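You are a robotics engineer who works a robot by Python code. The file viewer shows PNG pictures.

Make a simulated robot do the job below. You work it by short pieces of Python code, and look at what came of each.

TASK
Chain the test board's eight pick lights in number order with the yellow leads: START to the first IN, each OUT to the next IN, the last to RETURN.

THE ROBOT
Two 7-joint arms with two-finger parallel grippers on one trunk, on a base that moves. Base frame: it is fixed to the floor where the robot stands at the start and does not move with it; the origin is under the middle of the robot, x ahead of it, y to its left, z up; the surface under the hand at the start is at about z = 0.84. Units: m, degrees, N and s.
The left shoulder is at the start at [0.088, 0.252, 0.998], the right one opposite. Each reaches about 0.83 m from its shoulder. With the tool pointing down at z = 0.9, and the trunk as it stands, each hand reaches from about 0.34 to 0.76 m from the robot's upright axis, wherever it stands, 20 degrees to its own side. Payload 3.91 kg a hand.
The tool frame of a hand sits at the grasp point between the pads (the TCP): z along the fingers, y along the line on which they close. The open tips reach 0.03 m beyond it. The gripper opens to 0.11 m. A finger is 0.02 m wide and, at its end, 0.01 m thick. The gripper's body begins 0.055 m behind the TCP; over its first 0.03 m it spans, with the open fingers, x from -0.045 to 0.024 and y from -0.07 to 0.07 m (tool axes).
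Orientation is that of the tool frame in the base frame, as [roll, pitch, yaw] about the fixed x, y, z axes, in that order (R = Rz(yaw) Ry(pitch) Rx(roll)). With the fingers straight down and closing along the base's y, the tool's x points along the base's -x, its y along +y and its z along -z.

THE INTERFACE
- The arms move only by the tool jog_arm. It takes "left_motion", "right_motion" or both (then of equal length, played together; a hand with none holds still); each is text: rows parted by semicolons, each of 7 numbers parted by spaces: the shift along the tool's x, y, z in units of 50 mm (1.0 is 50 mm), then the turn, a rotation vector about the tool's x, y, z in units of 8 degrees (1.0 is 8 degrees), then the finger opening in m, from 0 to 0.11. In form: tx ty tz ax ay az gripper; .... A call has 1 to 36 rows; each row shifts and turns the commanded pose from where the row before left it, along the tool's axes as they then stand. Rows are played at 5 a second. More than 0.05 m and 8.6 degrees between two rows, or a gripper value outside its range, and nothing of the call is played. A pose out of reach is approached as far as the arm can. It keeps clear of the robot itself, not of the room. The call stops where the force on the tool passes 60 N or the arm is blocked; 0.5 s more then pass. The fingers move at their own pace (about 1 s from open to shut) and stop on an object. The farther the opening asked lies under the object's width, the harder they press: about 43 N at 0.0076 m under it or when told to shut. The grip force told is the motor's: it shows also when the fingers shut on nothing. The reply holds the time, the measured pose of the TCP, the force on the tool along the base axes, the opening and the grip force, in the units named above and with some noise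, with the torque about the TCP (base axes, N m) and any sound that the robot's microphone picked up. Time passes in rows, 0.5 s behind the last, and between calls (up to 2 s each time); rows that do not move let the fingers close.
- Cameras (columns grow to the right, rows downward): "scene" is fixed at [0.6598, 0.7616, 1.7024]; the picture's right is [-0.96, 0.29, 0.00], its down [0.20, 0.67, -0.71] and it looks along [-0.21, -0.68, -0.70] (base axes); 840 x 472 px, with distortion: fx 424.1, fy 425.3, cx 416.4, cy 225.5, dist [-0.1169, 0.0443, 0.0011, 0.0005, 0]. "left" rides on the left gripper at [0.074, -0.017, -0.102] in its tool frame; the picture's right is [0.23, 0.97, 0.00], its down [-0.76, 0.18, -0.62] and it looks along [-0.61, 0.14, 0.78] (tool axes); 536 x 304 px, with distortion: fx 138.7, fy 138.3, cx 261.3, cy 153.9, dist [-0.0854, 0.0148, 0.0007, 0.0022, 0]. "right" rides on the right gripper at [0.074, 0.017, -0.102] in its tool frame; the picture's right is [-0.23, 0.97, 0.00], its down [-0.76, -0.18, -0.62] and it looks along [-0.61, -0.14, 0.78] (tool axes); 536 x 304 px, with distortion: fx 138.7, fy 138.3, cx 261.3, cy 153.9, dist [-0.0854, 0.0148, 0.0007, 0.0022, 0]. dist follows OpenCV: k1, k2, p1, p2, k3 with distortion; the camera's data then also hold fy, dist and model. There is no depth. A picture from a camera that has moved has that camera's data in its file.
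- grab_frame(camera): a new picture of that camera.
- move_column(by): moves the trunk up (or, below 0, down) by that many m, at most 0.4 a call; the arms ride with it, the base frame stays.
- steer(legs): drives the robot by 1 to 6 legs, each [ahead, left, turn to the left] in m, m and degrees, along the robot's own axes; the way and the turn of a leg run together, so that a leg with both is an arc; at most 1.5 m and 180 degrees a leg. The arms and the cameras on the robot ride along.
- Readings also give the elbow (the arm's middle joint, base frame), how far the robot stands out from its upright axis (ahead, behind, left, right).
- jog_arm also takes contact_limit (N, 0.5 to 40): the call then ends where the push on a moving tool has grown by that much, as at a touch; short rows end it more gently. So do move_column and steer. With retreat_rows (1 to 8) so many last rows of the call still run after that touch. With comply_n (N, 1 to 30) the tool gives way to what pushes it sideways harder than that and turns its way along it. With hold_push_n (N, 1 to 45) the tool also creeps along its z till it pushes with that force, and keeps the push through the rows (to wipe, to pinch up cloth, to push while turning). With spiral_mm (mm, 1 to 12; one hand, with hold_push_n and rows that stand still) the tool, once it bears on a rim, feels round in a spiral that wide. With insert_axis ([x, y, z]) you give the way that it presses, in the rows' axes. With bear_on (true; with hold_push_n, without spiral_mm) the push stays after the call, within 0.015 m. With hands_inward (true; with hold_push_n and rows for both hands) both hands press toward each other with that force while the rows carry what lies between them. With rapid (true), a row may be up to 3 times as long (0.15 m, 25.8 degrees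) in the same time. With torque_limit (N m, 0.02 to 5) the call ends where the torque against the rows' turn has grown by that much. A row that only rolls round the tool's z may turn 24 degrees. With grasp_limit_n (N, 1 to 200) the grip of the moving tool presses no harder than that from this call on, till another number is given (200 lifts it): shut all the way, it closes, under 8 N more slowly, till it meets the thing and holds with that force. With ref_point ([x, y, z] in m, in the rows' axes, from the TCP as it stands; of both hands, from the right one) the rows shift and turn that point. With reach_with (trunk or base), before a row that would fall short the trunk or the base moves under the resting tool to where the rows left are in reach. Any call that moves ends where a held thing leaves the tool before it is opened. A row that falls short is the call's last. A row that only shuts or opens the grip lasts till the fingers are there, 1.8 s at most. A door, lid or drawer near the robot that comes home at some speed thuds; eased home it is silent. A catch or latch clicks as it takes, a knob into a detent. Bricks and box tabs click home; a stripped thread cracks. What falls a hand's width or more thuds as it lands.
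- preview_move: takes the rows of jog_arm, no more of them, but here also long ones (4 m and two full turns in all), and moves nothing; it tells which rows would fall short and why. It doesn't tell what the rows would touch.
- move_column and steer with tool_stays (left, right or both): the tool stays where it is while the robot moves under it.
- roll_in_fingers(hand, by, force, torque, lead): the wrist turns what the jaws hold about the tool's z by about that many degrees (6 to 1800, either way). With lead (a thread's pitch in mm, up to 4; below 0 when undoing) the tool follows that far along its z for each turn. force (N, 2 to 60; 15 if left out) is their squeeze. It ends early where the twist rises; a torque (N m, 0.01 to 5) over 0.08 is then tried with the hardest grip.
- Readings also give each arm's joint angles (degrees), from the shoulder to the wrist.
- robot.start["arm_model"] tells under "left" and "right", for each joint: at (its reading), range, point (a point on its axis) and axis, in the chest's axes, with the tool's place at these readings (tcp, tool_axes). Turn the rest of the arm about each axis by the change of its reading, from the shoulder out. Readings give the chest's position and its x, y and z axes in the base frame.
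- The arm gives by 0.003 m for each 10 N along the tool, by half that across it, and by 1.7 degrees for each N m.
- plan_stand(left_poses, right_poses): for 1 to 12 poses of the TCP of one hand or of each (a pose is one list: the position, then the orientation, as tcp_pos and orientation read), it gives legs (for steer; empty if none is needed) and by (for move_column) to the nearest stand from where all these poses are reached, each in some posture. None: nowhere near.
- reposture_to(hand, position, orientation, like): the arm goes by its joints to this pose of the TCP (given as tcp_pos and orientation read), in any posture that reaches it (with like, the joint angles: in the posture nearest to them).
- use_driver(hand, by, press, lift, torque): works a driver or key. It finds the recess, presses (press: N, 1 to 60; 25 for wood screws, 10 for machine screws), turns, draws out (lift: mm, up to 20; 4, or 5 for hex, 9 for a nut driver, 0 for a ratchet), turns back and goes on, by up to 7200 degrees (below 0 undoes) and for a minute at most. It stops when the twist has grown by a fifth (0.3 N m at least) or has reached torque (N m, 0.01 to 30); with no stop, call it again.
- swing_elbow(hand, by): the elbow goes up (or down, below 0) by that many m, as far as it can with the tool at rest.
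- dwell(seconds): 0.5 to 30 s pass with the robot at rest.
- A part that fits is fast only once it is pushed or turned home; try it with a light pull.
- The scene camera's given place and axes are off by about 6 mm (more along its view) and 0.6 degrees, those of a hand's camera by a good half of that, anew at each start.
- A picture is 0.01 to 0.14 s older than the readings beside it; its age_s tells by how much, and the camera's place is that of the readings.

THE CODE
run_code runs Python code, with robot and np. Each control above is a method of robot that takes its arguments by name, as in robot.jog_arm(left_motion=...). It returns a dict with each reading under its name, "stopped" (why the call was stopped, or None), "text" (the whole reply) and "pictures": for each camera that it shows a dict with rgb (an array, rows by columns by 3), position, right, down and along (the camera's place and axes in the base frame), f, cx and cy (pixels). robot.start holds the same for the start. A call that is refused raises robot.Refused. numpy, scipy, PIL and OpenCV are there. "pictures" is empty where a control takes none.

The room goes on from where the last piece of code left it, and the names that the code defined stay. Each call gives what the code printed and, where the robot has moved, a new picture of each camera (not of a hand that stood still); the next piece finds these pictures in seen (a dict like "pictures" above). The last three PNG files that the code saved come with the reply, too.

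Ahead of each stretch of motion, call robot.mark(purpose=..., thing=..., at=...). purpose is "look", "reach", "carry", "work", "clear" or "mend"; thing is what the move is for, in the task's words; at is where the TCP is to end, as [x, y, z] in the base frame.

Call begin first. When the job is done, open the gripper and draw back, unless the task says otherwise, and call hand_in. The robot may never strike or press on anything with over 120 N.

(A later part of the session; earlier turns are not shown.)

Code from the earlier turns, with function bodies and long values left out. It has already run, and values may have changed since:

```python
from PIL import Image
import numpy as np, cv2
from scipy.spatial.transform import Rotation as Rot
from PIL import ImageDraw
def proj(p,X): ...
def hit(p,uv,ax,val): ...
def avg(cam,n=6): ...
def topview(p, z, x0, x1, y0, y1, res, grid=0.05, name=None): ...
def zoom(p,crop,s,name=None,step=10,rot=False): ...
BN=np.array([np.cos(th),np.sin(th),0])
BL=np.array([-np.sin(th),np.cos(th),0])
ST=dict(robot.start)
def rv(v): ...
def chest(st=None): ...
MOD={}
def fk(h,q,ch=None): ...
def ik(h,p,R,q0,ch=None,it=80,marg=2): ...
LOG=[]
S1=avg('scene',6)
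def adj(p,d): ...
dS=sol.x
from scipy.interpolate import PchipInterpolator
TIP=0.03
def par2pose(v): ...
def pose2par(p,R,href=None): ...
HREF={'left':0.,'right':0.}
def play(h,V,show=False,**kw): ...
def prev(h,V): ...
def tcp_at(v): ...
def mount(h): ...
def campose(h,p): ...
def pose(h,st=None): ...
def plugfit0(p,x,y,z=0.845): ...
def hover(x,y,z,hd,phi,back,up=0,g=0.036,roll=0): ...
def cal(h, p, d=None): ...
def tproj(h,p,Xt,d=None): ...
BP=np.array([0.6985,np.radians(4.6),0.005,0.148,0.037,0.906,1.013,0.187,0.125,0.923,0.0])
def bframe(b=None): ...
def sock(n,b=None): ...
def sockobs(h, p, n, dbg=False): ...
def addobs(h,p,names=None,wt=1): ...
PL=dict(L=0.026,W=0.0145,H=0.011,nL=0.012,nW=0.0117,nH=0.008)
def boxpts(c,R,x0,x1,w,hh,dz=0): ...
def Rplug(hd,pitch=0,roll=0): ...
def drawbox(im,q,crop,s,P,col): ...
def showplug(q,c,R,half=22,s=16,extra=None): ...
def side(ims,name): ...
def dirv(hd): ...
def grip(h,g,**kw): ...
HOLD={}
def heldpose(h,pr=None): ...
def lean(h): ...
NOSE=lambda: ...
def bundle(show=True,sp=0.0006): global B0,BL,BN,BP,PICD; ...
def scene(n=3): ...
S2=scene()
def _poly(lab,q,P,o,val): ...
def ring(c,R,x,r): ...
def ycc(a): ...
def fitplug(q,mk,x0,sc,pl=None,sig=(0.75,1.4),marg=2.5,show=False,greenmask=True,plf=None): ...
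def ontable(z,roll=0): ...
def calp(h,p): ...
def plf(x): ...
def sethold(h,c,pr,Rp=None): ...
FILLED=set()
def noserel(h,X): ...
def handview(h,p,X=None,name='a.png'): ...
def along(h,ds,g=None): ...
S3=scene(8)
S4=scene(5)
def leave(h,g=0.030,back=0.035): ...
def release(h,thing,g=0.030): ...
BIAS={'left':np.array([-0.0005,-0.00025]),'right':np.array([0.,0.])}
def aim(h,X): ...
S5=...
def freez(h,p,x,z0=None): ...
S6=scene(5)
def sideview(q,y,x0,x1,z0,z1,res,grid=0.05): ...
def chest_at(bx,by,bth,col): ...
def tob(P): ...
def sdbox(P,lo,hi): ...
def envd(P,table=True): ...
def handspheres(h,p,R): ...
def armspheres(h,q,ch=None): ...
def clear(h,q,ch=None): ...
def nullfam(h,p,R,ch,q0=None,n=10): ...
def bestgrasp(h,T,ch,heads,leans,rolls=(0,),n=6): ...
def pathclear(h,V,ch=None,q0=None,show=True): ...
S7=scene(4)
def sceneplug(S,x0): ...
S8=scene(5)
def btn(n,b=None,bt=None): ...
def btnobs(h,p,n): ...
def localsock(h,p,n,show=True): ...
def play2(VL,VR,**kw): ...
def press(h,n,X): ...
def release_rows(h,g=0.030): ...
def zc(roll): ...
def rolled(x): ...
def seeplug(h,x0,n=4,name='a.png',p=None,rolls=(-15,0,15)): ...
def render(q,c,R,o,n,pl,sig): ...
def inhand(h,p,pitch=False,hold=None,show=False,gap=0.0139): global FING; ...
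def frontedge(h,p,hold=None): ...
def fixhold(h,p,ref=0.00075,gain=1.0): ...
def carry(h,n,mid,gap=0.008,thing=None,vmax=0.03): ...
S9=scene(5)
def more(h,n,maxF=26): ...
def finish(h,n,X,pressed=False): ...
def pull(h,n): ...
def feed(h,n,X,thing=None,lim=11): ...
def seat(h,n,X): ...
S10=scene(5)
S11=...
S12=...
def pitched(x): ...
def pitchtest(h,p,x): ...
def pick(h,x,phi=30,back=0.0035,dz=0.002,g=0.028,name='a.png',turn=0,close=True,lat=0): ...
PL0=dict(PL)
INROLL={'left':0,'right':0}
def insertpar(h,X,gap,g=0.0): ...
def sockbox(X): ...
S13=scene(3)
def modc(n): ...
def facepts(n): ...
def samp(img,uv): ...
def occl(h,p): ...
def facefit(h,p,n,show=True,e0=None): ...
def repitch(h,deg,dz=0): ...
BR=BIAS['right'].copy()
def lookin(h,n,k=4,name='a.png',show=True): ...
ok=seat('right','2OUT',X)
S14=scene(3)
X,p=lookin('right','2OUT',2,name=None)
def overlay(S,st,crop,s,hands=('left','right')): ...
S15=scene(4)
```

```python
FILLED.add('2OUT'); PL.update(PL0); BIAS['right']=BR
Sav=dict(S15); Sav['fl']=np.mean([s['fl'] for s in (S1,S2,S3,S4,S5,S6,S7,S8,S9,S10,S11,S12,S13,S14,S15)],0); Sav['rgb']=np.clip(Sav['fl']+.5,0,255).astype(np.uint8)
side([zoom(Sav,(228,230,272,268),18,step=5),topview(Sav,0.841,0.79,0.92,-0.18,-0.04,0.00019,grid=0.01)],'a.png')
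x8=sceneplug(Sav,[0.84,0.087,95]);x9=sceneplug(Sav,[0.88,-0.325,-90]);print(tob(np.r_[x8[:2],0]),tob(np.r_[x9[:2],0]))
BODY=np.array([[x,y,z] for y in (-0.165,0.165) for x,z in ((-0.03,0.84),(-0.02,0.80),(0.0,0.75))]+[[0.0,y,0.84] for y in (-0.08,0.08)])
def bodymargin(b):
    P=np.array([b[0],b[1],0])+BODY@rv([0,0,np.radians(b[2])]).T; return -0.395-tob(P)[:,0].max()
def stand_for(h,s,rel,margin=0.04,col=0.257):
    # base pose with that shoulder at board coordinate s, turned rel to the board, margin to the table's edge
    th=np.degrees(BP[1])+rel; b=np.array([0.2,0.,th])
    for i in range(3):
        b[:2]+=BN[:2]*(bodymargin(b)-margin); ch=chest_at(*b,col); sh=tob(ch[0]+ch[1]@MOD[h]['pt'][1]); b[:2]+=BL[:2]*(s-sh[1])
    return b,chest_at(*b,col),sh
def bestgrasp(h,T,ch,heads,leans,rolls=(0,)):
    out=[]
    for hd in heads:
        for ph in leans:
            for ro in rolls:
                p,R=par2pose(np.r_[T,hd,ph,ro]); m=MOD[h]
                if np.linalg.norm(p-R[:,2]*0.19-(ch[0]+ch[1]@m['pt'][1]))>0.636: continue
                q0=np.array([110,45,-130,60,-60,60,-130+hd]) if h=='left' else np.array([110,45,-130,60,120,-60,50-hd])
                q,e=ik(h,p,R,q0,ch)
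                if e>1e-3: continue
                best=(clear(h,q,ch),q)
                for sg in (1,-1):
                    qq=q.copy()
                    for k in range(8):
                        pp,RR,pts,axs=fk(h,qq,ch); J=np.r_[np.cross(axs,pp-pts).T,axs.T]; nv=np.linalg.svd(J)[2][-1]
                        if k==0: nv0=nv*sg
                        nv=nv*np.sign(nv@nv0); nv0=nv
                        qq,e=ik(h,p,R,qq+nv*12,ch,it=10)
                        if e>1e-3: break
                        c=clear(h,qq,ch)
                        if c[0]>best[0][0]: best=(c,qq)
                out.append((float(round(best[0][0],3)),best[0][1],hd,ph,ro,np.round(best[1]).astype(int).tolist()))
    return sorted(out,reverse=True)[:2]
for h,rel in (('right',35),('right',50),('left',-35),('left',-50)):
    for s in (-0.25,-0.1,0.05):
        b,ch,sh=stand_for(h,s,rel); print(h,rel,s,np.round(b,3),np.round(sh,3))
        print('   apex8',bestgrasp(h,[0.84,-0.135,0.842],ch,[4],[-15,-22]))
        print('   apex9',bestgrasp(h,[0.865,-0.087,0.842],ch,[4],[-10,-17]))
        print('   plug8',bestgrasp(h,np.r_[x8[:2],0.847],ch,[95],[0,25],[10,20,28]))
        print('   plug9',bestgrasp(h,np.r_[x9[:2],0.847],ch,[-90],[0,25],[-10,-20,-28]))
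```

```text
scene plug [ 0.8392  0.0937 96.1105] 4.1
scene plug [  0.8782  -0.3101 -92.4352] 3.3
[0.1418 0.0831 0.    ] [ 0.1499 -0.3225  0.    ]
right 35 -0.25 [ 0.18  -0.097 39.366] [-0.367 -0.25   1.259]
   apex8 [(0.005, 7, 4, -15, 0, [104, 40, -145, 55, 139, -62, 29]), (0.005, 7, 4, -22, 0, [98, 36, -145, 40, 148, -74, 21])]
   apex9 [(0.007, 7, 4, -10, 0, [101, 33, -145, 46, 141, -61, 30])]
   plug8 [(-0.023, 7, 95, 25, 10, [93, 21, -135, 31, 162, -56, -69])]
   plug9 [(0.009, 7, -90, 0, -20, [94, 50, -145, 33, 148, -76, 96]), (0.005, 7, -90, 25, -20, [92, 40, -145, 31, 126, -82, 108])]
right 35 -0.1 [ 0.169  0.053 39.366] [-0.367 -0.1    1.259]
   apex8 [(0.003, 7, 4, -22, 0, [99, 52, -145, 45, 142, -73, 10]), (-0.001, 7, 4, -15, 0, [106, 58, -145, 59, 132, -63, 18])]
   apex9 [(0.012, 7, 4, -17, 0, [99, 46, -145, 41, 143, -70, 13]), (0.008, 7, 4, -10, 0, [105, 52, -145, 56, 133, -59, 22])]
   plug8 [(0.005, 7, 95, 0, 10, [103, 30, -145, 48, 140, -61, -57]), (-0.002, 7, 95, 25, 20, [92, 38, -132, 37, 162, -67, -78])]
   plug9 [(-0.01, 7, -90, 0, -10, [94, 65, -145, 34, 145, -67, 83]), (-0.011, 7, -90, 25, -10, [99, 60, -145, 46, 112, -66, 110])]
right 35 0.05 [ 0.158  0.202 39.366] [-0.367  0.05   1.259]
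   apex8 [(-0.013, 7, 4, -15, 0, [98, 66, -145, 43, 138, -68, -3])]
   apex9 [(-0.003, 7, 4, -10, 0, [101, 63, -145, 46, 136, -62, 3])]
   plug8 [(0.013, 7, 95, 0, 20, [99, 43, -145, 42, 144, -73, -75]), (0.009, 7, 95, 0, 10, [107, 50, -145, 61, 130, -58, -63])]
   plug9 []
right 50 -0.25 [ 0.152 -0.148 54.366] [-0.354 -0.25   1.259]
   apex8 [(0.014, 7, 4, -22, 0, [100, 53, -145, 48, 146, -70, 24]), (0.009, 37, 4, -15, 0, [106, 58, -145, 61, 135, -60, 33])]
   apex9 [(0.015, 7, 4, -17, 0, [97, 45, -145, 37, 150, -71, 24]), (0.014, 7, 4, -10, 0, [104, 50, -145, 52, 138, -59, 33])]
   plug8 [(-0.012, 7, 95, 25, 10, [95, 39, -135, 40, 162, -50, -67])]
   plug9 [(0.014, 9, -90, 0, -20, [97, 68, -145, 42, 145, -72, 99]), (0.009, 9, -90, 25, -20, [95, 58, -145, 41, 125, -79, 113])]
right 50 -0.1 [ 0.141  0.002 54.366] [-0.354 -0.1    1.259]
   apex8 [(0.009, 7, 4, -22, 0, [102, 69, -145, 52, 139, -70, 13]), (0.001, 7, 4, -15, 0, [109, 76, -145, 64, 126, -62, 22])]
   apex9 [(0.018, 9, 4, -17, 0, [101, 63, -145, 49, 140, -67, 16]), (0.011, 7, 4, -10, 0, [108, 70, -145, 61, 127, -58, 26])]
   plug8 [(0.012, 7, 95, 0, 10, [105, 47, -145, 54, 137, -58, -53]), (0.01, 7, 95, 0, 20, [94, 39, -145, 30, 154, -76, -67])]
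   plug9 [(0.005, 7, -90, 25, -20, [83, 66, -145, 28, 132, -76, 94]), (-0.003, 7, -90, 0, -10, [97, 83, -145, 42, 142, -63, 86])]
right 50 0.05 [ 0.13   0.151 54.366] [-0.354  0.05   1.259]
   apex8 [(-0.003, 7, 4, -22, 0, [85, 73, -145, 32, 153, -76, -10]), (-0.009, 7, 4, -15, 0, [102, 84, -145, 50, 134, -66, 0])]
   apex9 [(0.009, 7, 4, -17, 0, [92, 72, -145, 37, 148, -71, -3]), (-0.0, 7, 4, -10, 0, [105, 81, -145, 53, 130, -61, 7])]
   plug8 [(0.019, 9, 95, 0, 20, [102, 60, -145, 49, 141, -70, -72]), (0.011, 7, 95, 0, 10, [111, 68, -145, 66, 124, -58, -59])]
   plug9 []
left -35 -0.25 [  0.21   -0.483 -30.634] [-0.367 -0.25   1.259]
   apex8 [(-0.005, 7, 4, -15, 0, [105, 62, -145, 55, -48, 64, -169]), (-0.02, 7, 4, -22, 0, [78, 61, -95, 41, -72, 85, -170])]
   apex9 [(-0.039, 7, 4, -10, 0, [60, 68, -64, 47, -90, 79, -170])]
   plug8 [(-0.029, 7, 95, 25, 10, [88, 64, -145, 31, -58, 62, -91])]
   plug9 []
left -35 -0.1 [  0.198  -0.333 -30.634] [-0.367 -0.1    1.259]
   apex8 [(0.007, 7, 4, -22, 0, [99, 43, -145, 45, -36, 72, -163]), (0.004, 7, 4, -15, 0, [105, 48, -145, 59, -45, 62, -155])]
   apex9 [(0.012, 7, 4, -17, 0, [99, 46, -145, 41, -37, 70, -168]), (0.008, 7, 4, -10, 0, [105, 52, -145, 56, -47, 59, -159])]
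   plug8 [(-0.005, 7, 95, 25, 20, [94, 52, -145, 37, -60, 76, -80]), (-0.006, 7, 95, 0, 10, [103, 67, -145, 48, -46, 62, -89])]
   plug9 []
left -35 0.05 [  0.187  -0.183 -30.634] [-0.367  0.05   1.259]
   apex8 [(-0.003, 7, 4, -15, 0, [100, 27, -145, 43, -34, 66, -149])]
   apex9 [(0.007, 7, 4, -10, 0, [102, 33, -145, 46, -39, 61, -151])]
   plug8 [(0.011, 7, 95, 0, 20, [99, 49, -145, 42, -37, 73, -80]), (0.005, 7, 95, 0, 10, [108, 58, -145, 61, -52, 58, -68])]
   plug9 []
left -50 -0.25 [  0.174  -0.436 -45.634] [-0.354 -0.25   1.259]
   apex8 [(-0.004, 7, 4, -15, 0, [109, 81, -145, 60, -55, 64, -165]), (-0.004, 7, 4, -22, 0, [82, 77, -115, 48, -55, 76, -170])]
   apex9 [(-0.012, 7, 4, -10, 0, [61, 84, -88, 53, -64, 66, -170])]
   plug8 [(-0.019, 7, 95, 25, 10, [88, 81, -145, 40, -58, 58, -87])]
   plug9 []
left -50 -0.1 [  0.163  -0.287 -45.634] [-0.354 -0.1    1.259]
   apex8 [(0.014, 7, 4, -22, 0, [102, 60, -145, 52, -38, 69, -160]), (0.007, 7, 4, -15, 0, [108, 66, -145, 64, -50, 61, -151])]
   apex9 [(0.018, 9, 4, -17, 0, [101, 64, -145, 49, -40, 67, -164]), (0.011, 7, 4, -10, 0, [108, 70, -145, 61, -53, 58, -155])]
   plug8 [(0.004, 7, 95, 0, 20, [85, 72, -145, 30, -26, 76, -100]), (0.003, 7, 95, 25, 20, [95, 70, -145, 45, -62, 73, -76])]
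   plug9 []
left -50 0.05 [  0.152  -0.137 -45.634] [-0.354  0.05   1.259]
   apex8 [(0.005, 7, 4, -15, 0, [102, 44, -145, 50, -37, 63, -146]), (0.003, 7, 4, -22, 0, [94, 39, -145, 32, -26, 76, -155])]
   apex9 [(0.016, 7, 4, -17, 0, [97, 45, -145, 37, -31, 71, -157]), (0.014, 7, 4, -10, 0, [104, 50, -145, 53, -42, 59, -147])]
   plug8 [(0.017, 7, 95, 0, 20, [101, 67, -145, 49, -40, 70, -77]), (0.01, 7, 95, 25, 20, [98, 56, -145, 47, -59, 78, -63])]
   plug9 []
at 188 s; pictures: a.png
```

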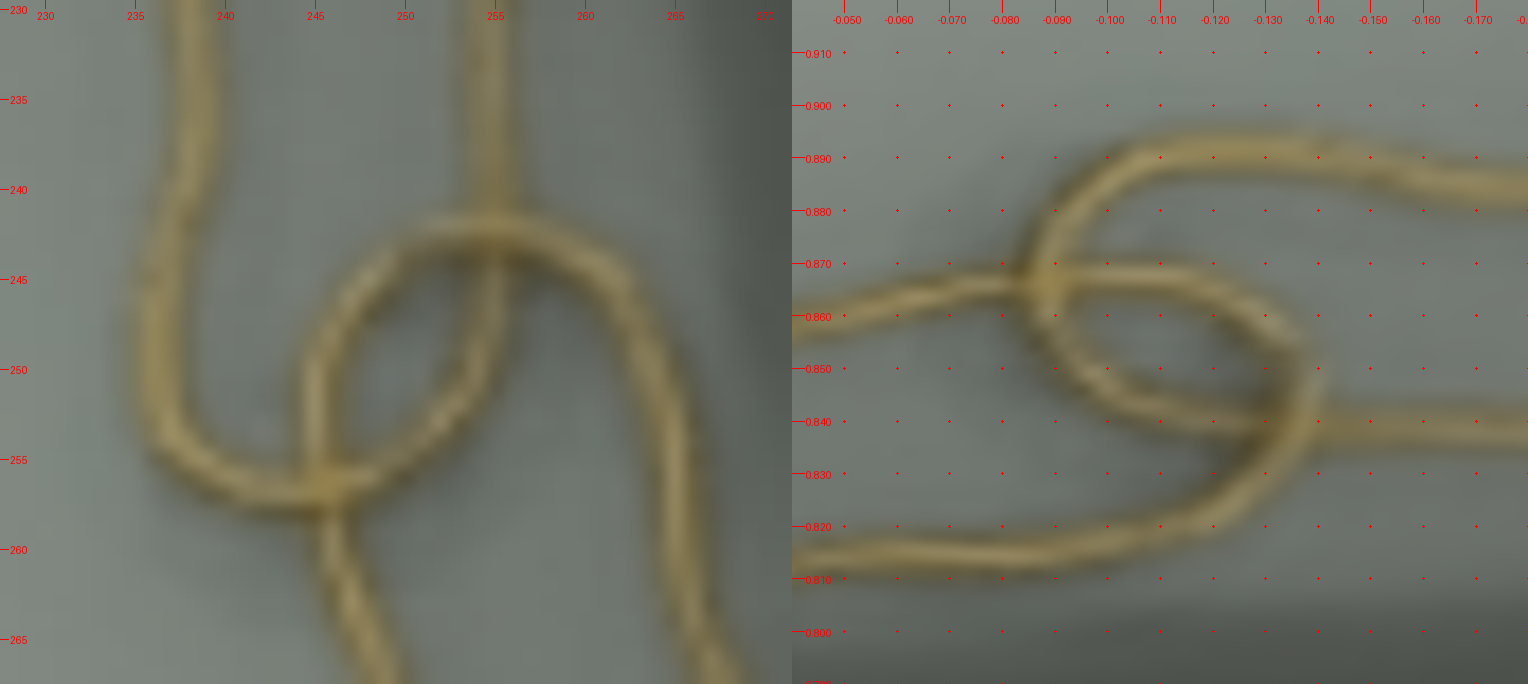

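```python
def bodyclear(h,q,ch):
    C,r=armspheres(h,q,ch); Q=(C[2:]-ch[0])@ch[1]
    return (sdbox(Q,[-0.14,-0.18,-0.33],[0.13,0.18,0.13])-r[2:]).min()
def track(h,wps,ch,q0,show=True):
    q=np.array(q0,float); v0=pose2par(*fk(h,q,ch)[:2],wps[0][3]); out=[]
    for w in wps:
        w=np.array(w[:6],float); n=int(max(np.linalg.norm(w[:3]-v0[:3])/0.025,np.abs(w[3:]-v0[3:]).max()/6))+1; worst=(9,0);we=0;bc=9
        for t in np.linspace(0,1,n+1)[1:]:
            q,e=ik(h,*par2pose(v0+(w-v0)*t),q,ch,marg=1); worst=min(worst,clear(h,q,ch)); we=max(we,e); bc=min(bc,bodyclear(h,q,ch))
        v0=w
        if show: print('  ',np.round(w,2).tolist(),np.round(q).astype(int).tolist(),'clr %.3f/%d body %.2f ik %.3f'%(*worst,bc,we))
    return q
for h,rel,s in (('right',50,-0.2),('left',-50,-0.08)):
    b,ch,sh=stand_for(h,s,rel,0.035);print(h,b,sh)
    g=bestgrasp(h,[0.845,-0.137,0.843],ch,[4],[-16,-19,-22]);print(g, bestgrasp(h,[0.868,-0.088,0.843],ch,[4],[-10,-14,-17]))
    ph=g[0][3];q=g[0][5]
    q=track(h,[[0.845,-0.137,0.843,4,ph,0],[0.845,-0.12,1.1,4,ph,0],[0.82,-0.12,1.36,4,ph,0],[0.62,-0.52,1.36,-40,ph,0],[0.62,-0.58,1.08,-70,ph,0],[0.42,-0.64,0.845,-70,ph,0],[0.55,-0.6,0.92,-20,20,0],[0.63,-0.54,0.847,20,30,0],[0.72,-0.41,0.905,4,30,0],[0.63,-0.6,0.847,-50,30,0],[0.715,-0.335,1.015,4,30,0],[0.725,-0.485,0.905,4,30,0],[0.6,-0.3,1.2,4,10,0],[0.868,-0.088,1.15,4,-14,0],[0.868,-0.088,0.843,4,-14,0]],ch,q)
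```

```text
right [ 0.1536 -0.0975 54.366 ] [-0.3489 -0.2     1.2594]
[(0.018, 7, 4, -22, 0, [102, 59, -145, 52, 142, -69, 21]), (0.016, 7, 4, -19, 0, [105, 62, -145, 57, 137, -65, 25])] [(0.022, 7, 4, -14, 0, [103, 55, -145, 51, 140, -63, 27]), (0.019, 7, 4, -10, 0, [106, 58, -145, 59, 132, -57, 33])]
   [0.84, -0.14, 0.84, 4.0, -22.0, 0.0] [102, 59, -145, 52, 142, -69, 21] clr 0.018/7 body 0.22 ik 0.000
   [0.84, -0.12, 1.1, 4.0, -22.0, 0.0] [145, 69, -145, 66, 123, -100, 40] clr 0.017/9 body 0.23 ik 0.000
   [0.82, -0.12, 1.36, 4.0, -22.0, 0.0] [169, 57, -146, 60, 130, -114, 48] clr 0.019/9 body 0.22 ik 0.061
   [0.62, -0.52, 1.36, -40.0, -22.0, 0.0] [169, 68, -146, 3, 58, -114, 3] clr 0.023/9 body 0.22 ik 0.294
   [0.62, -0.58, 1.08, -70.0, -22.0, 0.0] [169, 98, -146, 3, 72, -114, 28] clr 0.041/37 body 0.25 ik 0.289
   [0.42, -0.64, 0.84, -70.0, -22.0, 0.0] [169, 130, -146, 3, 63, -94, 19] clr -0.082/29 body 0.21 ik 0.245
   [0.55, -0.6, 0.92, -20.0, 20.0, 0.0] [169, 116, -146, 3, 68, -82, -19] clr -0.081/19 body 0.22 ik 0.282
   [0.63, -0.54, 0.85, 20.0, 30.0, 0.0] [169, 124, -146, 3, 104, -74, -82] clr -0.059/21 body 0.23 ik 0.276
   [0.72, -0.41, 0.9, 4.0, 30.0, 0.0] [169, 114, -146, 3, 111, -84, -62] clr -0.049/21 body 0.23 ik 0.245
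   [0.63, -0.6, 0.85, -50.0, 30.0, 0.0] [169, 120, -146, 3, 69, -59, 13] clr -0.021/29 body 0.24 ik 0.245
   [0.72, -0.34, 1.01, 4.0, 30.0, 0.0] [169, 97, -146, 3, 106, -103, -47] clr -0.007/7 body 0.24 ik 0.308
   [0.72, -0.48, 0.9, 4.0, 30.0, 0.0] [169, 113, -146, 3, 104, -79, -59] clr -0.007/7 body 0.25 ik 0.296
   [0.6, -0.3, 1.2, 4.0, 10.0, 0.0] [152, 68, -146, 3, 104, -114, -21] clr -0.007/7 body 0.24 ik 0.362
   [0.87, -0.09, 1.15, 4.0, -14.0, 0.0] [116, 40, -146, 3, 141, -114, 12] clr -0.041/9 body 0.18 ik 0.346
   [0.87, -0.09, 0.84, 4.0, -14.0, 0.0] [78, 39, -84, 3, 102, -88, 11] clr -0.046/9 body 0.17 ik 0.060
left [  0.1665  -0.2664 -45.634 ] [-0.3489 -0.08    1.2594]
[(0.019, 7, 4, -22, 0, [102, 57, -145, 51, -37, 70, -158]), (0.016, 7, 4, -19, 0, [104, 60, -145, 56, -42, 65, -155])] [(0.02, 7, 4, -14, 0, [105, 65, -145, 55, -46, 63, -158]), (0.015, 9, 4, -17, 0, [102, 62, -145, 50, -40, 67, -162])]
   [0.84, -0.14, 0.84, 4.0, -22.0, 0.0] [102, 57, -145, 51, -37, 70, -158] clr 0.019/7 body 0.22 ik 0.000
   [0.84, -0.12, 1.1, 4.0, -22.0, 0.0] [147, 71, -145, 67, -59, 101, -141] clr 0.018/9 body 0.22 ik 0.000
   [0.82, -0.12, 1.36, 4.0, -22.0, 0.0] [169, 58, -146, 59, -53, 114, -135] clr 0.020/9 body 0.22 ik 0.071
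   [0.62, -0.52, 1.36, -40.0, -22.0, 0.0] [149, 3, -146, 43, -15, 114, -151] clr 0.078/9 body 0.05 ik 0.064
   [0.62, -0.58, 1.08, -70.0, -22.0, 0.0] [117, -2, -127, 41, -48, 101, -171] clr 0.134/29 body 0.04 ik 0.017
   [0.42, -0.64, 0.84, -70.0, -22.0, 0.0] [80, -22, -90, 25, -98, 93, -156] clr 0.074/33 body 0.05 ik 0.011
   [0.55, -0.6, 0.92, -20.0, 20.0, 0.0] [87, 13, -93, 89, -125, 88, -76] clr 0.084/33 body 0.06 ik 0.000
   [0.63, -0.54, 0.85, 20.0, 30.0, 0.0] [80, 13, -95, 74, -132, 95, -47] clr 0.064/37 body 0.11 ik 0.000
   [0.72, -0.41, 0.9, 4.0, 30.0, 0.0] [86, 45, -97, 107, -134, 89, -62] clr 0.023/33 body 0.12 ik 0.000
   [0.63, -0.6, 0.85, -50.0, 30.0, 0.0] [85, 24, -104, 87, -138, 59, -101] clr 0.032/33 body 0.14 ik 0.000
   [0.72, -0.34, 1.01, 4.0, 30.0, 0.0] [97, 61, -94, 126, -125, 98, -65] clr 0.048/3 body 0.15 ik 0.000
   [0.72, -0.48, 0.9, 4.0, 30.0, 0.0] [88, 33, -98, 91, -131, 87, -65] clr 0.023/33 body 0.16 ik 0.000
   [0.6, -0.3, 1.2, 4.0, 10.0, 0.0] [115, 61, -70, 131, -74, 114, -58] clr 0.029/33 body 0.10 ik 0.000
   [0.87, -0.09, 1.15, 4.0, -14.0, 0.0] [128, 78, -103, 66, -81, 114, -140] clr 0.021/9 body 0.11 ik 0.000
   [0.87, -0.09, 0.84, 4.0, -14.0, 0.0] [90, 69, -117, 55, -62, 69, -153] clr 0.010/7 body 0.24 ik 0.000
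at 188 s; pictures: none, as the robot has not moved
```

```python
S16=scene(6)
Image.fromarray(np.clip(S16['rgb'],0,255).astype(np.uint8)).resize((1680,944),Image.LANCZOS).save('a.png')
```

```text
at 188 s; pictures: a.png
```

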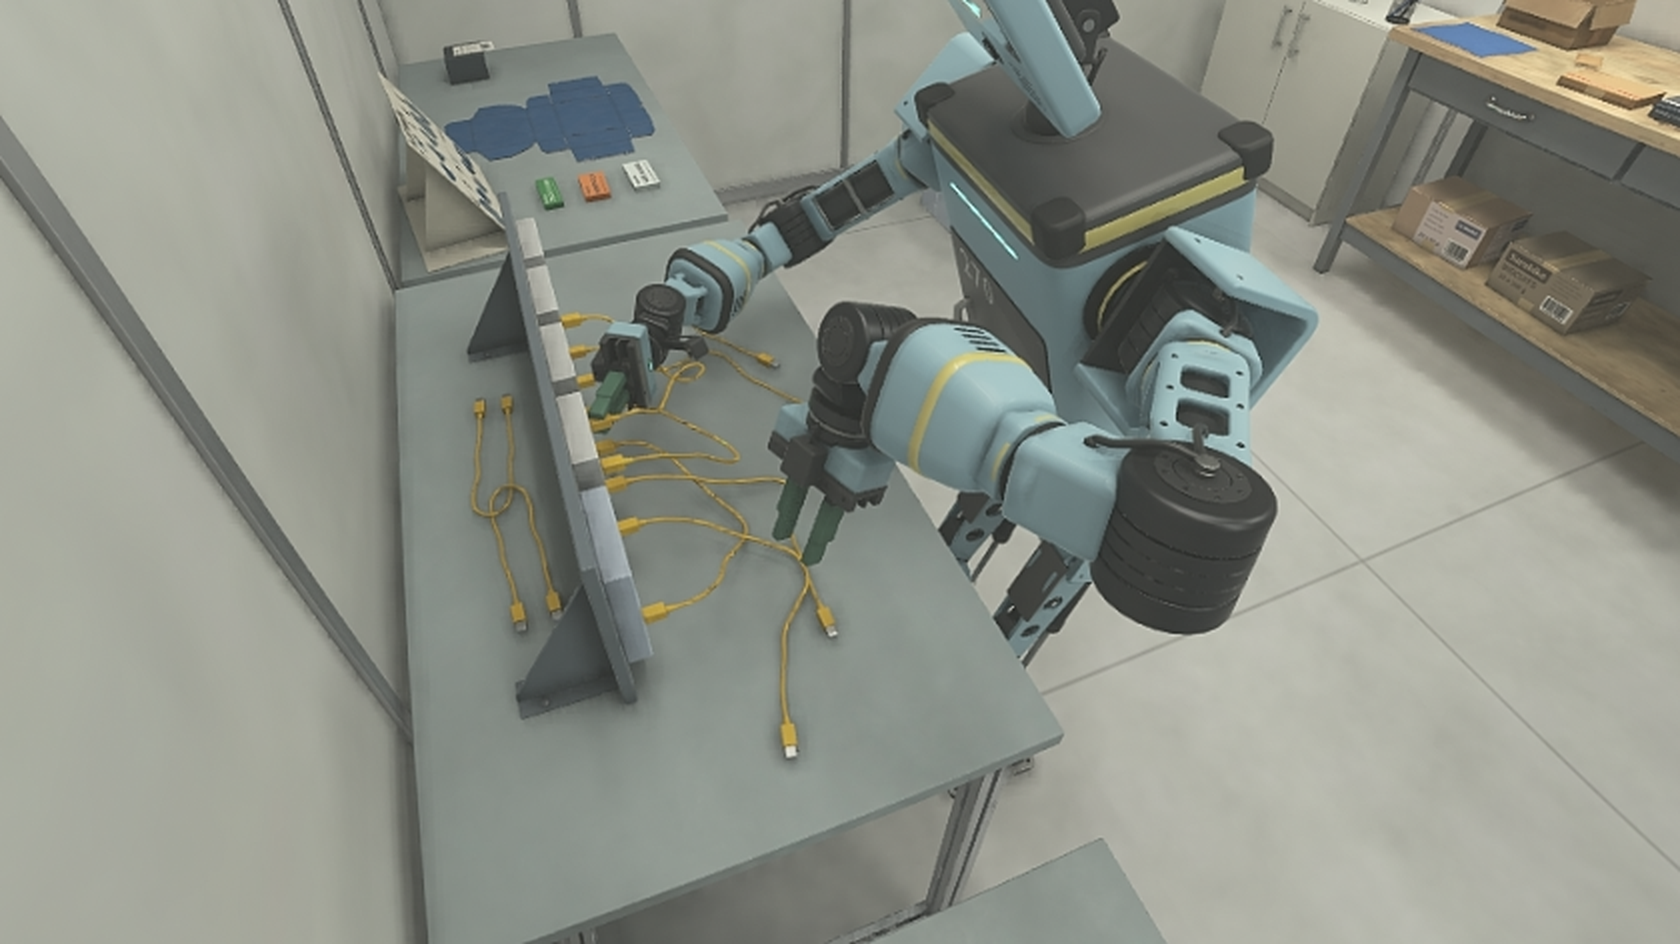

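```python
print(BODY)
bA,chA,sh=stand_for('left',-0.08,-50,0.035); print(bA,sh)
qg=np.array([102,57,-145,51,-37,70,-158.])
T8=[0.845,-0.137,0.8415]
q,e=ik('left',*par2pose(T8+[4,-20,0]),qg,chA); print(q,e,clear('left',q,chA))
print('backward')
qpre=track('left',[[0.85,-0.137,0.90,4,-17,0],[0.855,-0.137,1.0,4,-10,0],[0.85,-0.137,1.13,4,0,0],[0.80,-0.137,1.17,4,10,0],[0.70,-0.14,1.19,0,20,0]],chA,q)
print('forward from present posture')
def b2w(v,b0,b1):
    # pose params that ride with the base from stand b0 to stand b1
    v=np.array(v,float); Rz=rv([0,0,np.radians(b1[2]-b0[2])]); v[:3]=np.array([b1[0],b1[1],0])+Rz@(v[:3]-np.array([b0[0],b0[1],0])); v[3]+=b1[2]-b0[2]; return v
bN=np.array([0.1005,0.0,0.2])
print(b2w([0.70,-0.14,1.19,0,20,0],bA,bN))
q=track('left',[[0.70,-0.14,1.19,0,20,0],[0.80,-0.137,1.17,4,10,0],[0.85,-0.137,1.13,4,0,0],[0.855,-0.137,1.0,4,-10,0],[0.85,-0.137,0.90,4,-17,0],T8+[4,-20,0]],chA,ST['left_joint angles'])
```

```text
[[-0.03  -0.165  0.84 ]
 [-0.02  -0.165  0.8  ]
 [ 0.    -0.165  0.75 ]
 [-0.03   0.165  0.84 ]
 [-0.02   0.165  0.8  ]
 [ 0.     0.165  0.75 ]
 [ 0.    -0.08   0.84 ]
 [ 0.     0.08   0.84 ]]
[  0.1665  -0.2664 -45.634 ] [-0.3489 -0.08    1.2594]
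[ 103.2059   58.8198 -145.       54.3629  -39.8588   66.6568 -156.1206] 1.376996296148954e-05 (np.float64(0.016444054038033465), 7)
backward
   [0.85, -0.14, 0.9, 4.0, -17.0, 0.0] [117, 65, -146, 65, -52, 69, -148] clr 0.024/37 body 0.23 ik 0.000
   [0.86, -0.14, 1.0, 4.0, -10.0, 0.0] [140, 75, -146, 79, -69, 80, -135] clr 0.021/37 body 0.24 ik 0.000
   [0.85, -0.14, 1.13, 4.0, 0.0, 0.0] [161, 81, -141, 90, -82, 97, -125] clr 0.058/9 body 0.25 ik 0.000
   [0.8, -0.14, 1.17, 4.0, 10.0, 0.0] [169, 90, -133, 109, -92, 108, -113] clr 0.122/9 body 0.26 ik 0.000
   [0.7, -0.14, 1.19, 0.0, 20.0, 0.0] [169, 96, -123, 135, -92, 114, -99] clr 0.118/3 body 0.17 ik 0.019
forward from present posture
[ 0.3815  0.4708  1.19   45.834  20.      0.    ]
   [0.7, -0.14, 1.19, 0.0, 20.0, 0.0] [139, 97, -93, 136, -89, 114, -99] clr 0.133/3 body 0.11 ik 0.000
   [0.8, -0.14, 1.17, 4.0, 10.0, 0.0] [134, 90, -98, 109, -92, 108, -113] clr 0.133/3 body 0.19 ik 0.000
   [0.85, -0.14, 1.13, 4.0, 0.0, 0.0] [129, 84, -103, 90, -87, 103, -125] clr 0.093/9 body 0.26 ik 0.000
   [0.86, -0.14, 1.0, 4.0, -10.0, 0.0] [114, 79, -112, 79, -78, 87, -133] clr 0.051/9 body 0.26 ik 0.000
   [0.85, -0.14, 0.9, 4.0, -17.0, 0.0] [100, 71, -116, 65, -66, 77, -143] clr 0.021/37 body 0.24 ik 0.000
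   [0.84, -0.14, 0.84, 4.0, -20.0, 0.0] [90, 64, -116, 54, -59, 73, -150] clr 0.007/7 body 0.23 ik 0.000
at 188 s; pictures: none, as the robot has not moved
```

```python
def family(h,v,ch,q0,step=8,n=8):
    p,R=par2pose(v); q,e=ik(h,p,R,q0,ch); out=[q]
    for sg in (1,-1):
        qq=q.copy(); L=[]
        for k in range(n):
            pp,RR,pts,axs=fk(h,qq,ch); J=np.r_[np.cross(axs,pp-pts).T,axs.T]; nv=np.linalg.svd(J)[2][-1]
            if k==0: nv0=nv*sg*np.sign(nv[2])
            nv=nv*np.sign(nv@nv0); nv0=nv
            q2,e=ik(h,p,R,qq+nv*step,ch,it=15)
            if e>1e-3 or np.abs(q2-qq).max()<1: break
            qq=q2; L.append(qq)
        out=out+L if sg>0 else L[::-1]+out
    return out
for ph in (-20,-24,-28):
  print('lean',ph)
  for q in family('left',T8+[4,ph,0],chA,[95,62,-128,54,-50,70,-152],step=12,n=4):
    C,r=armspheres('left',q,chA); d=envd(C)-r; pts=fk('left',q,chA)[2]
    print(np.round(q).astype(int),'elbow',np.round(pts[3],3),'forearm %.3f wrist %.3f hand %.3f (%d)'%(d[5:9].min(),d[9:11].min(),d[11:].min(),11+d[11:].argmin()))
print('hover')
for q in family('left',[0.85,-0.137,1.13,4,0,0],chA,[129,84,-103,90,-87,103,-125],step=12,n=6):
    pts=fk('left',q,chA)[2]; print(np.round(q).astype(int),'elbow',np.round(pts[3],3))
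q=ik('left',*par2pose(T8+[4,-22,0]),[100,60,-140,54,-45,70,-152],chA)[0]
C,r=armspheres('left',q,chA); print(np.round(np.c_[tob(C),r,envd(C)-r][3:],3))
```

```text
lean -20
[ 103   59 -145   54  -40   67 -156] elbow [ 0.69  -0.047  1.237] forearm 0.016 wrist 0.029 hand 0.027 (37)
[ 100   61 -137   54  -45   68 -154] elbow [ 0.688 -0.039  1.23 ] forearm 0.014 wrist 0.029 hand 0.027 (37)
[  96   62 -129   54  -51   71 -152] elbow [ 0.685 -0.03   1.221] forearm 0.011 wrist 0.028 hand 0.027 (37)
[  92   64 -119   54  -57   73 -150] elbow [ 0.682 -0.023  1.212] forearm 0.008 wrist 0.028 hand 0.027 (37)
[  87   65 -110   54  -62   75 -149] elbow [ 0.679 -0.017  1.204] forearm 0.005 wrist 0.027 hand 0.027 (37)
[  81   65 -101   54  -67   77 -148] elbow [ 0.676 -0.012  1.195] forearm 0.002 wrist 0.027 hand 0.027 (37)
[  76   66  -91   54  -71   79 -147] elbow [ 0.673 -0.008  1.185] forearm -0.001 wrist 0.027 hand 0.027 (37)
lean -24
[  99   56 -145   46  -34   73 -161] elbow [ 0.692 -0.065  1.222] forearm 0.019 wrist 0.016 hand 0.038 (37)
[  96   58 -136   46  -40   74 -159] elbow [ 0.69  -0.055  1.215] forearm 0.017 wrist 0.015 hand 0.038 (37)
[  93   59 -127   46  -47   76 -157] elbow [ 0.687 -0.047  1.208] forearm 0.015 wrist 0.015 hand 0.038 (37)
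[  89   60 -118   46  -53   78 -155] elbow [ 0.685 -0.041  1.2  ] forearm 0.012 wrist 0.015 hand 0.038 (37)
[  84   61 -109   46  -59   80 -154] elbow [ 0.682 -0.035  1.192] forearm 0.010 wrist 0.014 hand 0.038 (37)
[  80   62  -99   46  -64   82 -152] elbow [ 0.679 -0.03   1.184] forearm 0.005 wrist 0.014 hand 0.038 (37)
[  75   62  -90   46  -69   84 -151] elbow [ 0.676 -0.027  1.175] forearm -0.001 wrist 0.014 hand 0.038 (37)
lean -28
[  93   52 -145   36  -27   80 -166] elbow [ 0.69  -0.084  1.2  ] forearm 0.020 wrist 0.003 hand 0.031 (36)
[  93   52 -144   36  -28   80 -165] elbow [ 0.69  -0.083  1.199] forearm 0.020 wrist 0.003 hand 0.031 (36)
[  91   53 -135   36  -35   82 -163] elbow [ 0.689 -0.076  1.195] forearm 0.019 wrist 0.003 hand 0.031 (36)
[  88   55 -126   36  -42   83 -161] elbow [ 0.687 -0.069  1.189] forearm 0.015 wrist 0.002 hand 0.031 (36)
[  85   56 -117   36  -49   85 -160] elbow [ 0.685 -0.064  1.183] forearm 0.011 wrist 0.002 hand 0.031 (36)
[  82   57 -108   36  -55   86 -159] elbow [ 0.683 -0.059  1.177] forearm 0.007 wrist 0.002 hand 0.031 (36)
[  78   57  -98   36  -62   88 -158] elbow [ 0.68  -0.055  1.17 ] forearm 0.001 wrist 0.002 hand 0.031 (36)
[  75   57  -89   36  -68   90 -157] elbow [ 0.678 -0.052  1.163] forearm -0.007 wrist 0.001 hand 0.031 (36)
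hover
[ 164   80 -145   90  -81   96 -125] elbow [0.634 0.081 1.312]
[ 160   81 -139   90  -83   98 -125] elbow [0.635 0.081 1.306]
[ 152   82 -130   90  -84   99 -125] elbow [0.637 0.08  1.298]
[ 144   83 -121   90  -85  100 -125] elbow [0.638 0.08  1.292]
[ 137   83 -112   90  -86  102 -125] elbow [0.639 0.079 1.287]
[ 129   84 -103   90  -87  103 -125] elbow [0.64  0.079 1.282]
[ 121   84  -94   90  -88  103 -125] elbow [0.641 0.078 1.277]
[ 113   84  -86   90  -89  104 -125] elbow [0.641 0.077 1.273]
[ 105   84  -77   90  -90  105 -124] elbow [0.642 0.076 1.269]
[  97   83  -68   90  -91  106 -125] elbow [0.643 0.075 1.264]
[  89   83  -59   90  -92  107 -125] elbow [0.644 0.074 1.259]
[  81   82  -50   90  -93  109 -125] elbow [0.645 0.072 1.253]
[[-0.021 -0.031  1.211  0.065  0.075]
 [-0.015 -0.061  1.236  0.065  0.097]
 [ 0.063 -0.064  1.183  0.055  0.047]
 [ 0.097 -0.083  1.152  0.055  0.029]
 [ 0.127 -0.1    1.124  0.072  0.016]
 [ 0.148 -0.112  1.105  0.072  0.028]
 [ 0.218 -0.134  1.043  0.045  0.022]
 [ 0.207 -0.162  1.048  0.045  0.033]
 [ 0.176 -0.208  0.925  0.012  0.073]
 [ 0.187 -0.208  0.953  0.012  0.086]
 [ 0.176 -0.178  0.925  0.012  0.073]
 [ 0.188 -0.178  0.953  0.012  0.085]
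 [ 0.177 -0.148  0.925  0.012  0.073]
 [ 0.188 -0.148  0.953  0.012  0.085]
 [ 0.177 -0.118  0.925  0.012  0.073]
 [ 0.188 -0.118  0.953  0.012  0.085]
 [ 0.177 -0.088  0.925  0.012  0.073]
 [ 0.188 -0.088  0.953  0.012  0.085]
 [ 0.154 -0.207  0.934  0.012  0.082]
 [ 0.165 -0.208  0.962  0.012  0.103]
 [ 0.154 -0.177  0.934  0.012  0.082]
 [ 0.165 -0.178  0.962  0.012  0.103]
 [ 0.154 -0.147  0.934  0.012  0.082]
 [ 0.166 -0.148  0.962  0.012  0.104]
 [ 0.155 -0.117  0.934  0.012  0.082]
 [ 0.166 -0.118  0.962  0.012  0.104]
 [ 0.155 -0.087  0.934  0.012  0.082]
 [ 0.166 -0.088  0.962  0.012  0.104]
 [ 0.197 -0.168  0.919  0.012  0.067]
 [ 0.207 -0.168  0.945  0.012  0.066]
 [ 0.197 -0.128  0.919  0.012  0.067]
 [ 0.207 -0.128  0.945  0.012  0.066]
 [ 0.184 -0.148  0.976  0.04   0.061]
 [ 0.197 -0.148  1.008  0.04   0.048]
 [ 0.109 -0.166  1.003  0.026  0.033]]
at 188 s; pictures: none, as the robot has not moved
```

```python
def mkpath0(h,v0,wps,vmax=0.04,amax=7.5,n=None,ease=2.0):
    W=np.array([np.array(v0,float)]+[np.array(w,float) for w in wps])
    d=[max(np.linalg.norm(b[:3]-a[:3])/vmax,np.linalg.norm(b[3:6]-a[3:6])/amax,0.3) for a,b in zip(W[:-1],W[1:])]
    s=np.r_[0,np.cumsum(d)]
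    F=PchipInterpolator(s,W,axis=0) if len(W)>2 else (lambda t: W[0]+np.outer(np.atleast_1d(t)/s[-1],W[1]-W[0]))
    ss=np.linspace(0,s[-1],300); V=F(ss); PS=[par2pose(v) for v in V]
    c=[max(np.linalg.norm(b[0]-a[0])/vmax,np.linalg.norm(vb[:3]-va[:3])/vmax,np.degrees(np.linalg.norm(Rot.from_matrix(a[1].T@b[1]).as_rotvec()))/amax,1e-6) for a,b,va,vb in zip(PS[:-1],PS[1:],V[:-1],V[1:])]
    c=np.r_[0,np.cumsum(c)]
    if n is None: n=int(np.ceil(c[-1]+ease))
    t=np.arange(n)+.5; w=np.minimum(1,np.minimum(t,n-t)/max(ease,1e-6)); u=np.cumsum(w)/w.sum()*c[-1]
    return F(np.interp(u,c,ss))
h='right'
p,R=pose(h); tip=p+R[:,2]*TIP
for ph in (30,32.4,34):
    R2=par2pose(np.r_[tip,4.4,ph,90])[1]; print(ph,np.degrees(Rot.from_matrix(R.T@R2).as_rotvec()))
print(tip,tob(tip),R[:,2])
v0=np.r_[tip+BN*0.003,4.4,33.2,90,0.03]
wps=[np.r_[v0[:3]-0.012*BN-0.022*BL+[0,0,0.004],4.4,33.2,90,0.03],
     np.r_[v0[:3]-0.04*BN-0.045*BL+[0,0,0.055],4.4,33,82,0.03],
     np.r_[0.56,-0.19,1.11,-2,30,40,0.032],
     np.r_[0.44,-0.32,1.11,-15,25,0,0.032]]
V=mkpath0(h,v0,wps); print(len(V)); prev(h,V); out,q=pathclear(h,V); print(np.round(out[:,0],3))
print(fk(h,q)[2][3])
```

```text
30 [-0.1155  3.2153  0.166 ]
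32.4 [-0.112   0.8153  0.1684]
34 [-0.1097 -0.7847  0.1699]
[ 0.6972 -0.032   1.0175] [-0.0094 -0.0313  1.0175] [ 0.482   0.8762 -0.0019]
16
preview: right hand would fall short: row 14, 15 (row 14: joint 4 at its end (1 is at the shoulder); short by 0.015 m and 4.0 degrees; the last pose is in reach with the trunk moved by -0.1 m; with reach_with the robot looks for a place from which the rows are in reach)
least clearance 0.024 (part 31, row 0 of 16), worst ik 0.0187 [121.  77. -82. 143.  88. -98.  80.]
[0.024 0.038 0.053 0.08  0.109 0.134 0.159 0.184 0.209 0.232 0.255 0.276 0.293 0.303 0.309 0.31 ]
[ 0.235  -0.5689  1.2513]
at 188 s; pictures: scene
```

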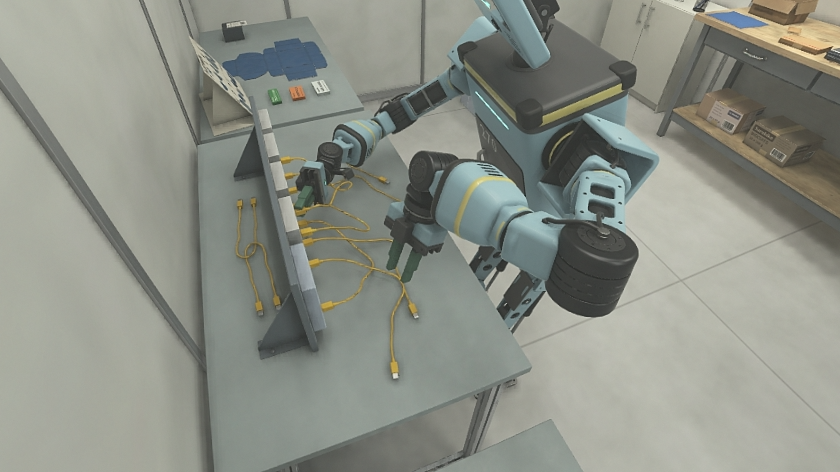

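```python
wps[2]=np.r_[0.585,-0.20,1.105,-2,30,42,0.032]
wps[3]=np.r_[0.51,-0.36,1.08,-15,22,0,0.032]
V=mkpath0(h,v0,wps); print(len(V)); pv=prev(h,V); out,q=pathclear(h,V)
if 'every row' in pv['text']:
    robot.mark(purpose='clear',thing='yellow lead in 2OUT',at=tcp_at(wps[3]))
    vr=v0.copy()
    r=play(h,np.array([vr,vr]))
    INROLL['right']=0; HREF['right']=4.4
    print(ST['right_finger_gap'],ST['right_contact_force'])
    if ST['right_finger_gap']>0.025:
        r=play(h,V)
        S17=scene(4); zoom(S17,(200,120,480,400),4,'a.png',step=20)
```

```text
16
preview: every row is in reach
least clearance 0.024 (part 31, row 0 of 16), worst ik 0.0002 [123.  78. -94. 132.  80. -88.  69.]
right t 188.9 stop: None | at [ 0.6969 -0.031   1.0149] [-18.6   9.7  89.9] | F [-0.5, -0.2, -0.5] T [-0.03, 0.0, -0.05] gap 0.0297 grip 0.0
   err mm [-3.3  0.7 -2.6] deg [-23.  -23.5  -0.1] q [57.3, 31.4, -50.6, 87.9, 126.6, -22.3, 13.6] elbow [0.3421, -0.4048, 1.0071]
   > right joints allow a turn about the tool's z of: [180.0, -200.0]
0.0297 [-0.5, -0.2, -0.5]
right t 192.5 stop: None | at [ 0.5096 -0.3616  1.0802] [-14.6  21.7   0.1] | F [0.2, 0.9, 0.6] T [-0.02, 0.02, 0.0] gap 0.032 grip 0.1
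   err mm [-0.4 -1.6  0.2] deg [ 0.4 -0.3  0.1] q [121.8, 78.2, -92.5, 131.9, 80.4, -88.9, 68.0] elbow [0.2282, -0.5728, 1.2412]
   > right joints allow a turn about the tool's z of: [100.0, -240.0]
at 193 s; pictures: scene, right, a.png
```

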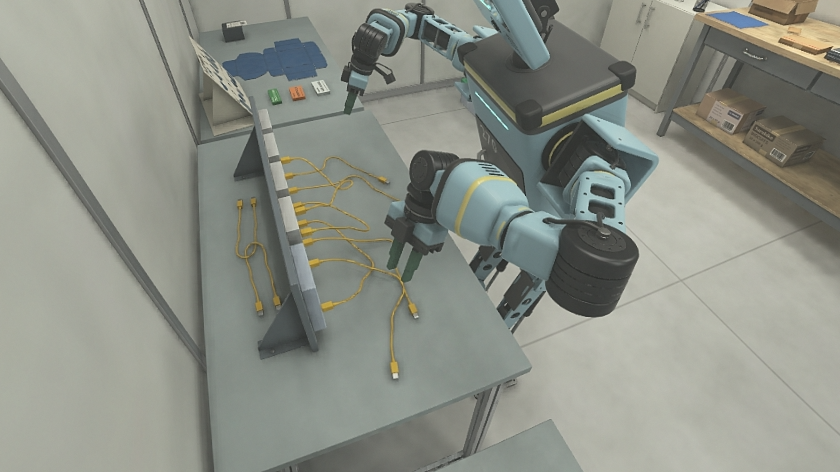

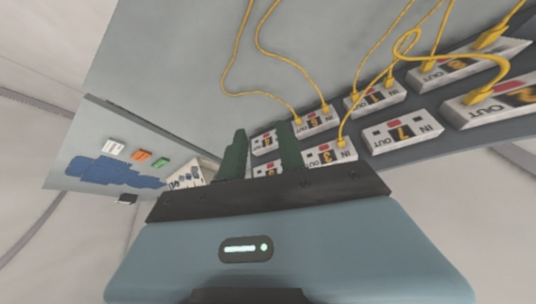

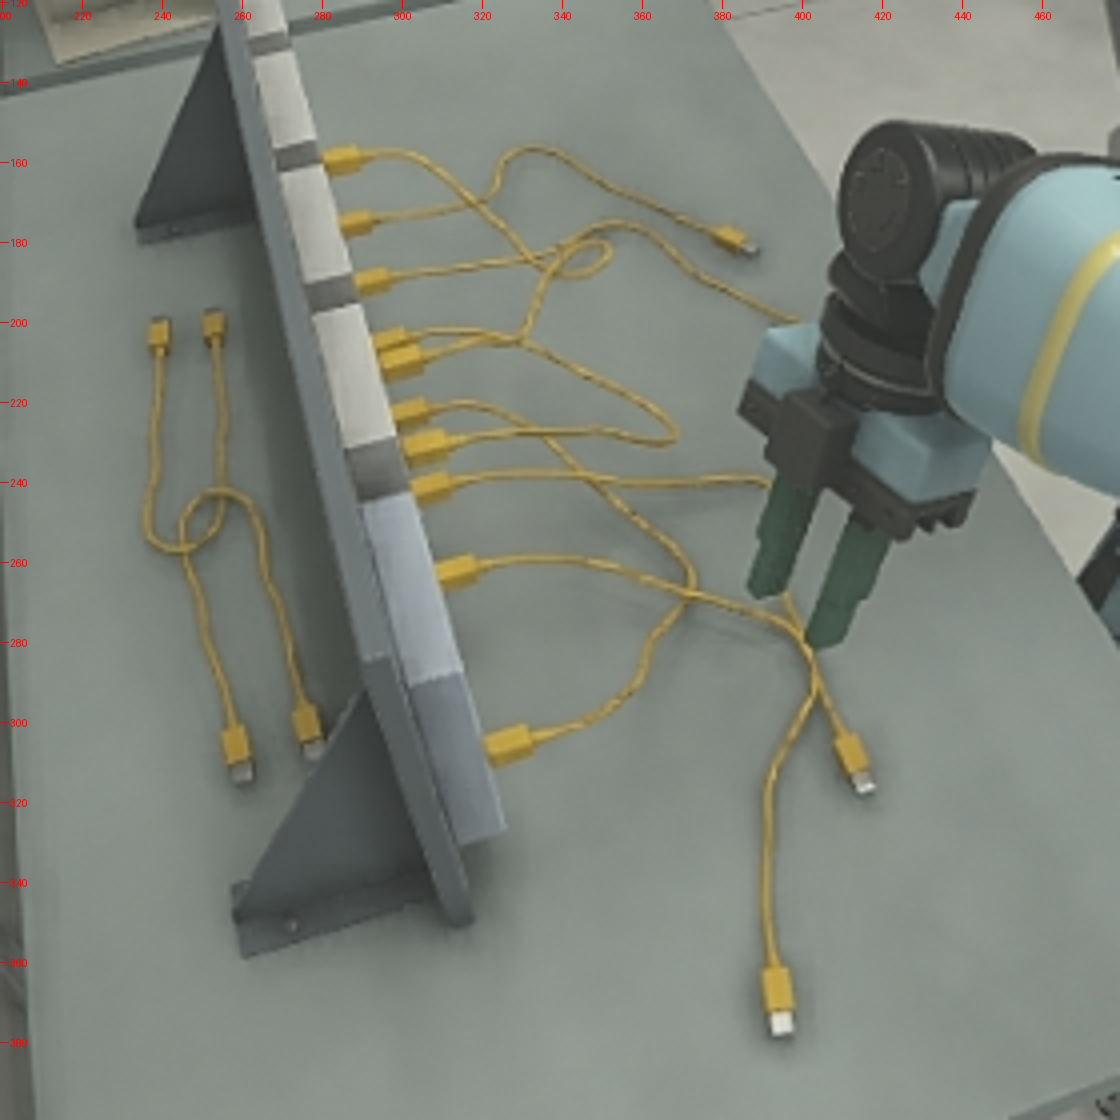

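```python
S=S17
for nm_,uv_,z_ in [('bench leg',(660,135),0),('cabinet',(655,111),0),('cabinet2',(596,85),0),('wall',(420,90),0),('right table corner',(363,110),0.84),('table leg foot',(512,383),0),('poster top',(191,37),1.1)]:
    print(nm_,np.round(hit(S,np.array(uv_,float),2,z_),2))
zoom(S,(420,220,620,472),4,'a.png',step=20)
pr_=avg('right',3); Image.fromarray(pr_['rgb']).resize((1072,608),Image.BICUBIC).save('b.png')
pl_=avg('left',3); Image.fromarray(pl_['rgb']).resize((1072,608),Image.BICUBIC).save('c.png')
```

```text
bench leg [-1.98 -1.26  0.  ]
cabinet [-2.21 -1.58  0.  ]
cabinet2 [-1.98 -2.11  0.  ]
wall [-0.41 -2.43  0.  ]
right table corner [ 0.39 -0.76  0.84]
table leg foot [0.02 0.14 0.  ]
poster top [ 1.  -1.1  1.1]
at 193 s; pictures: a.png, b.png, c.png
```

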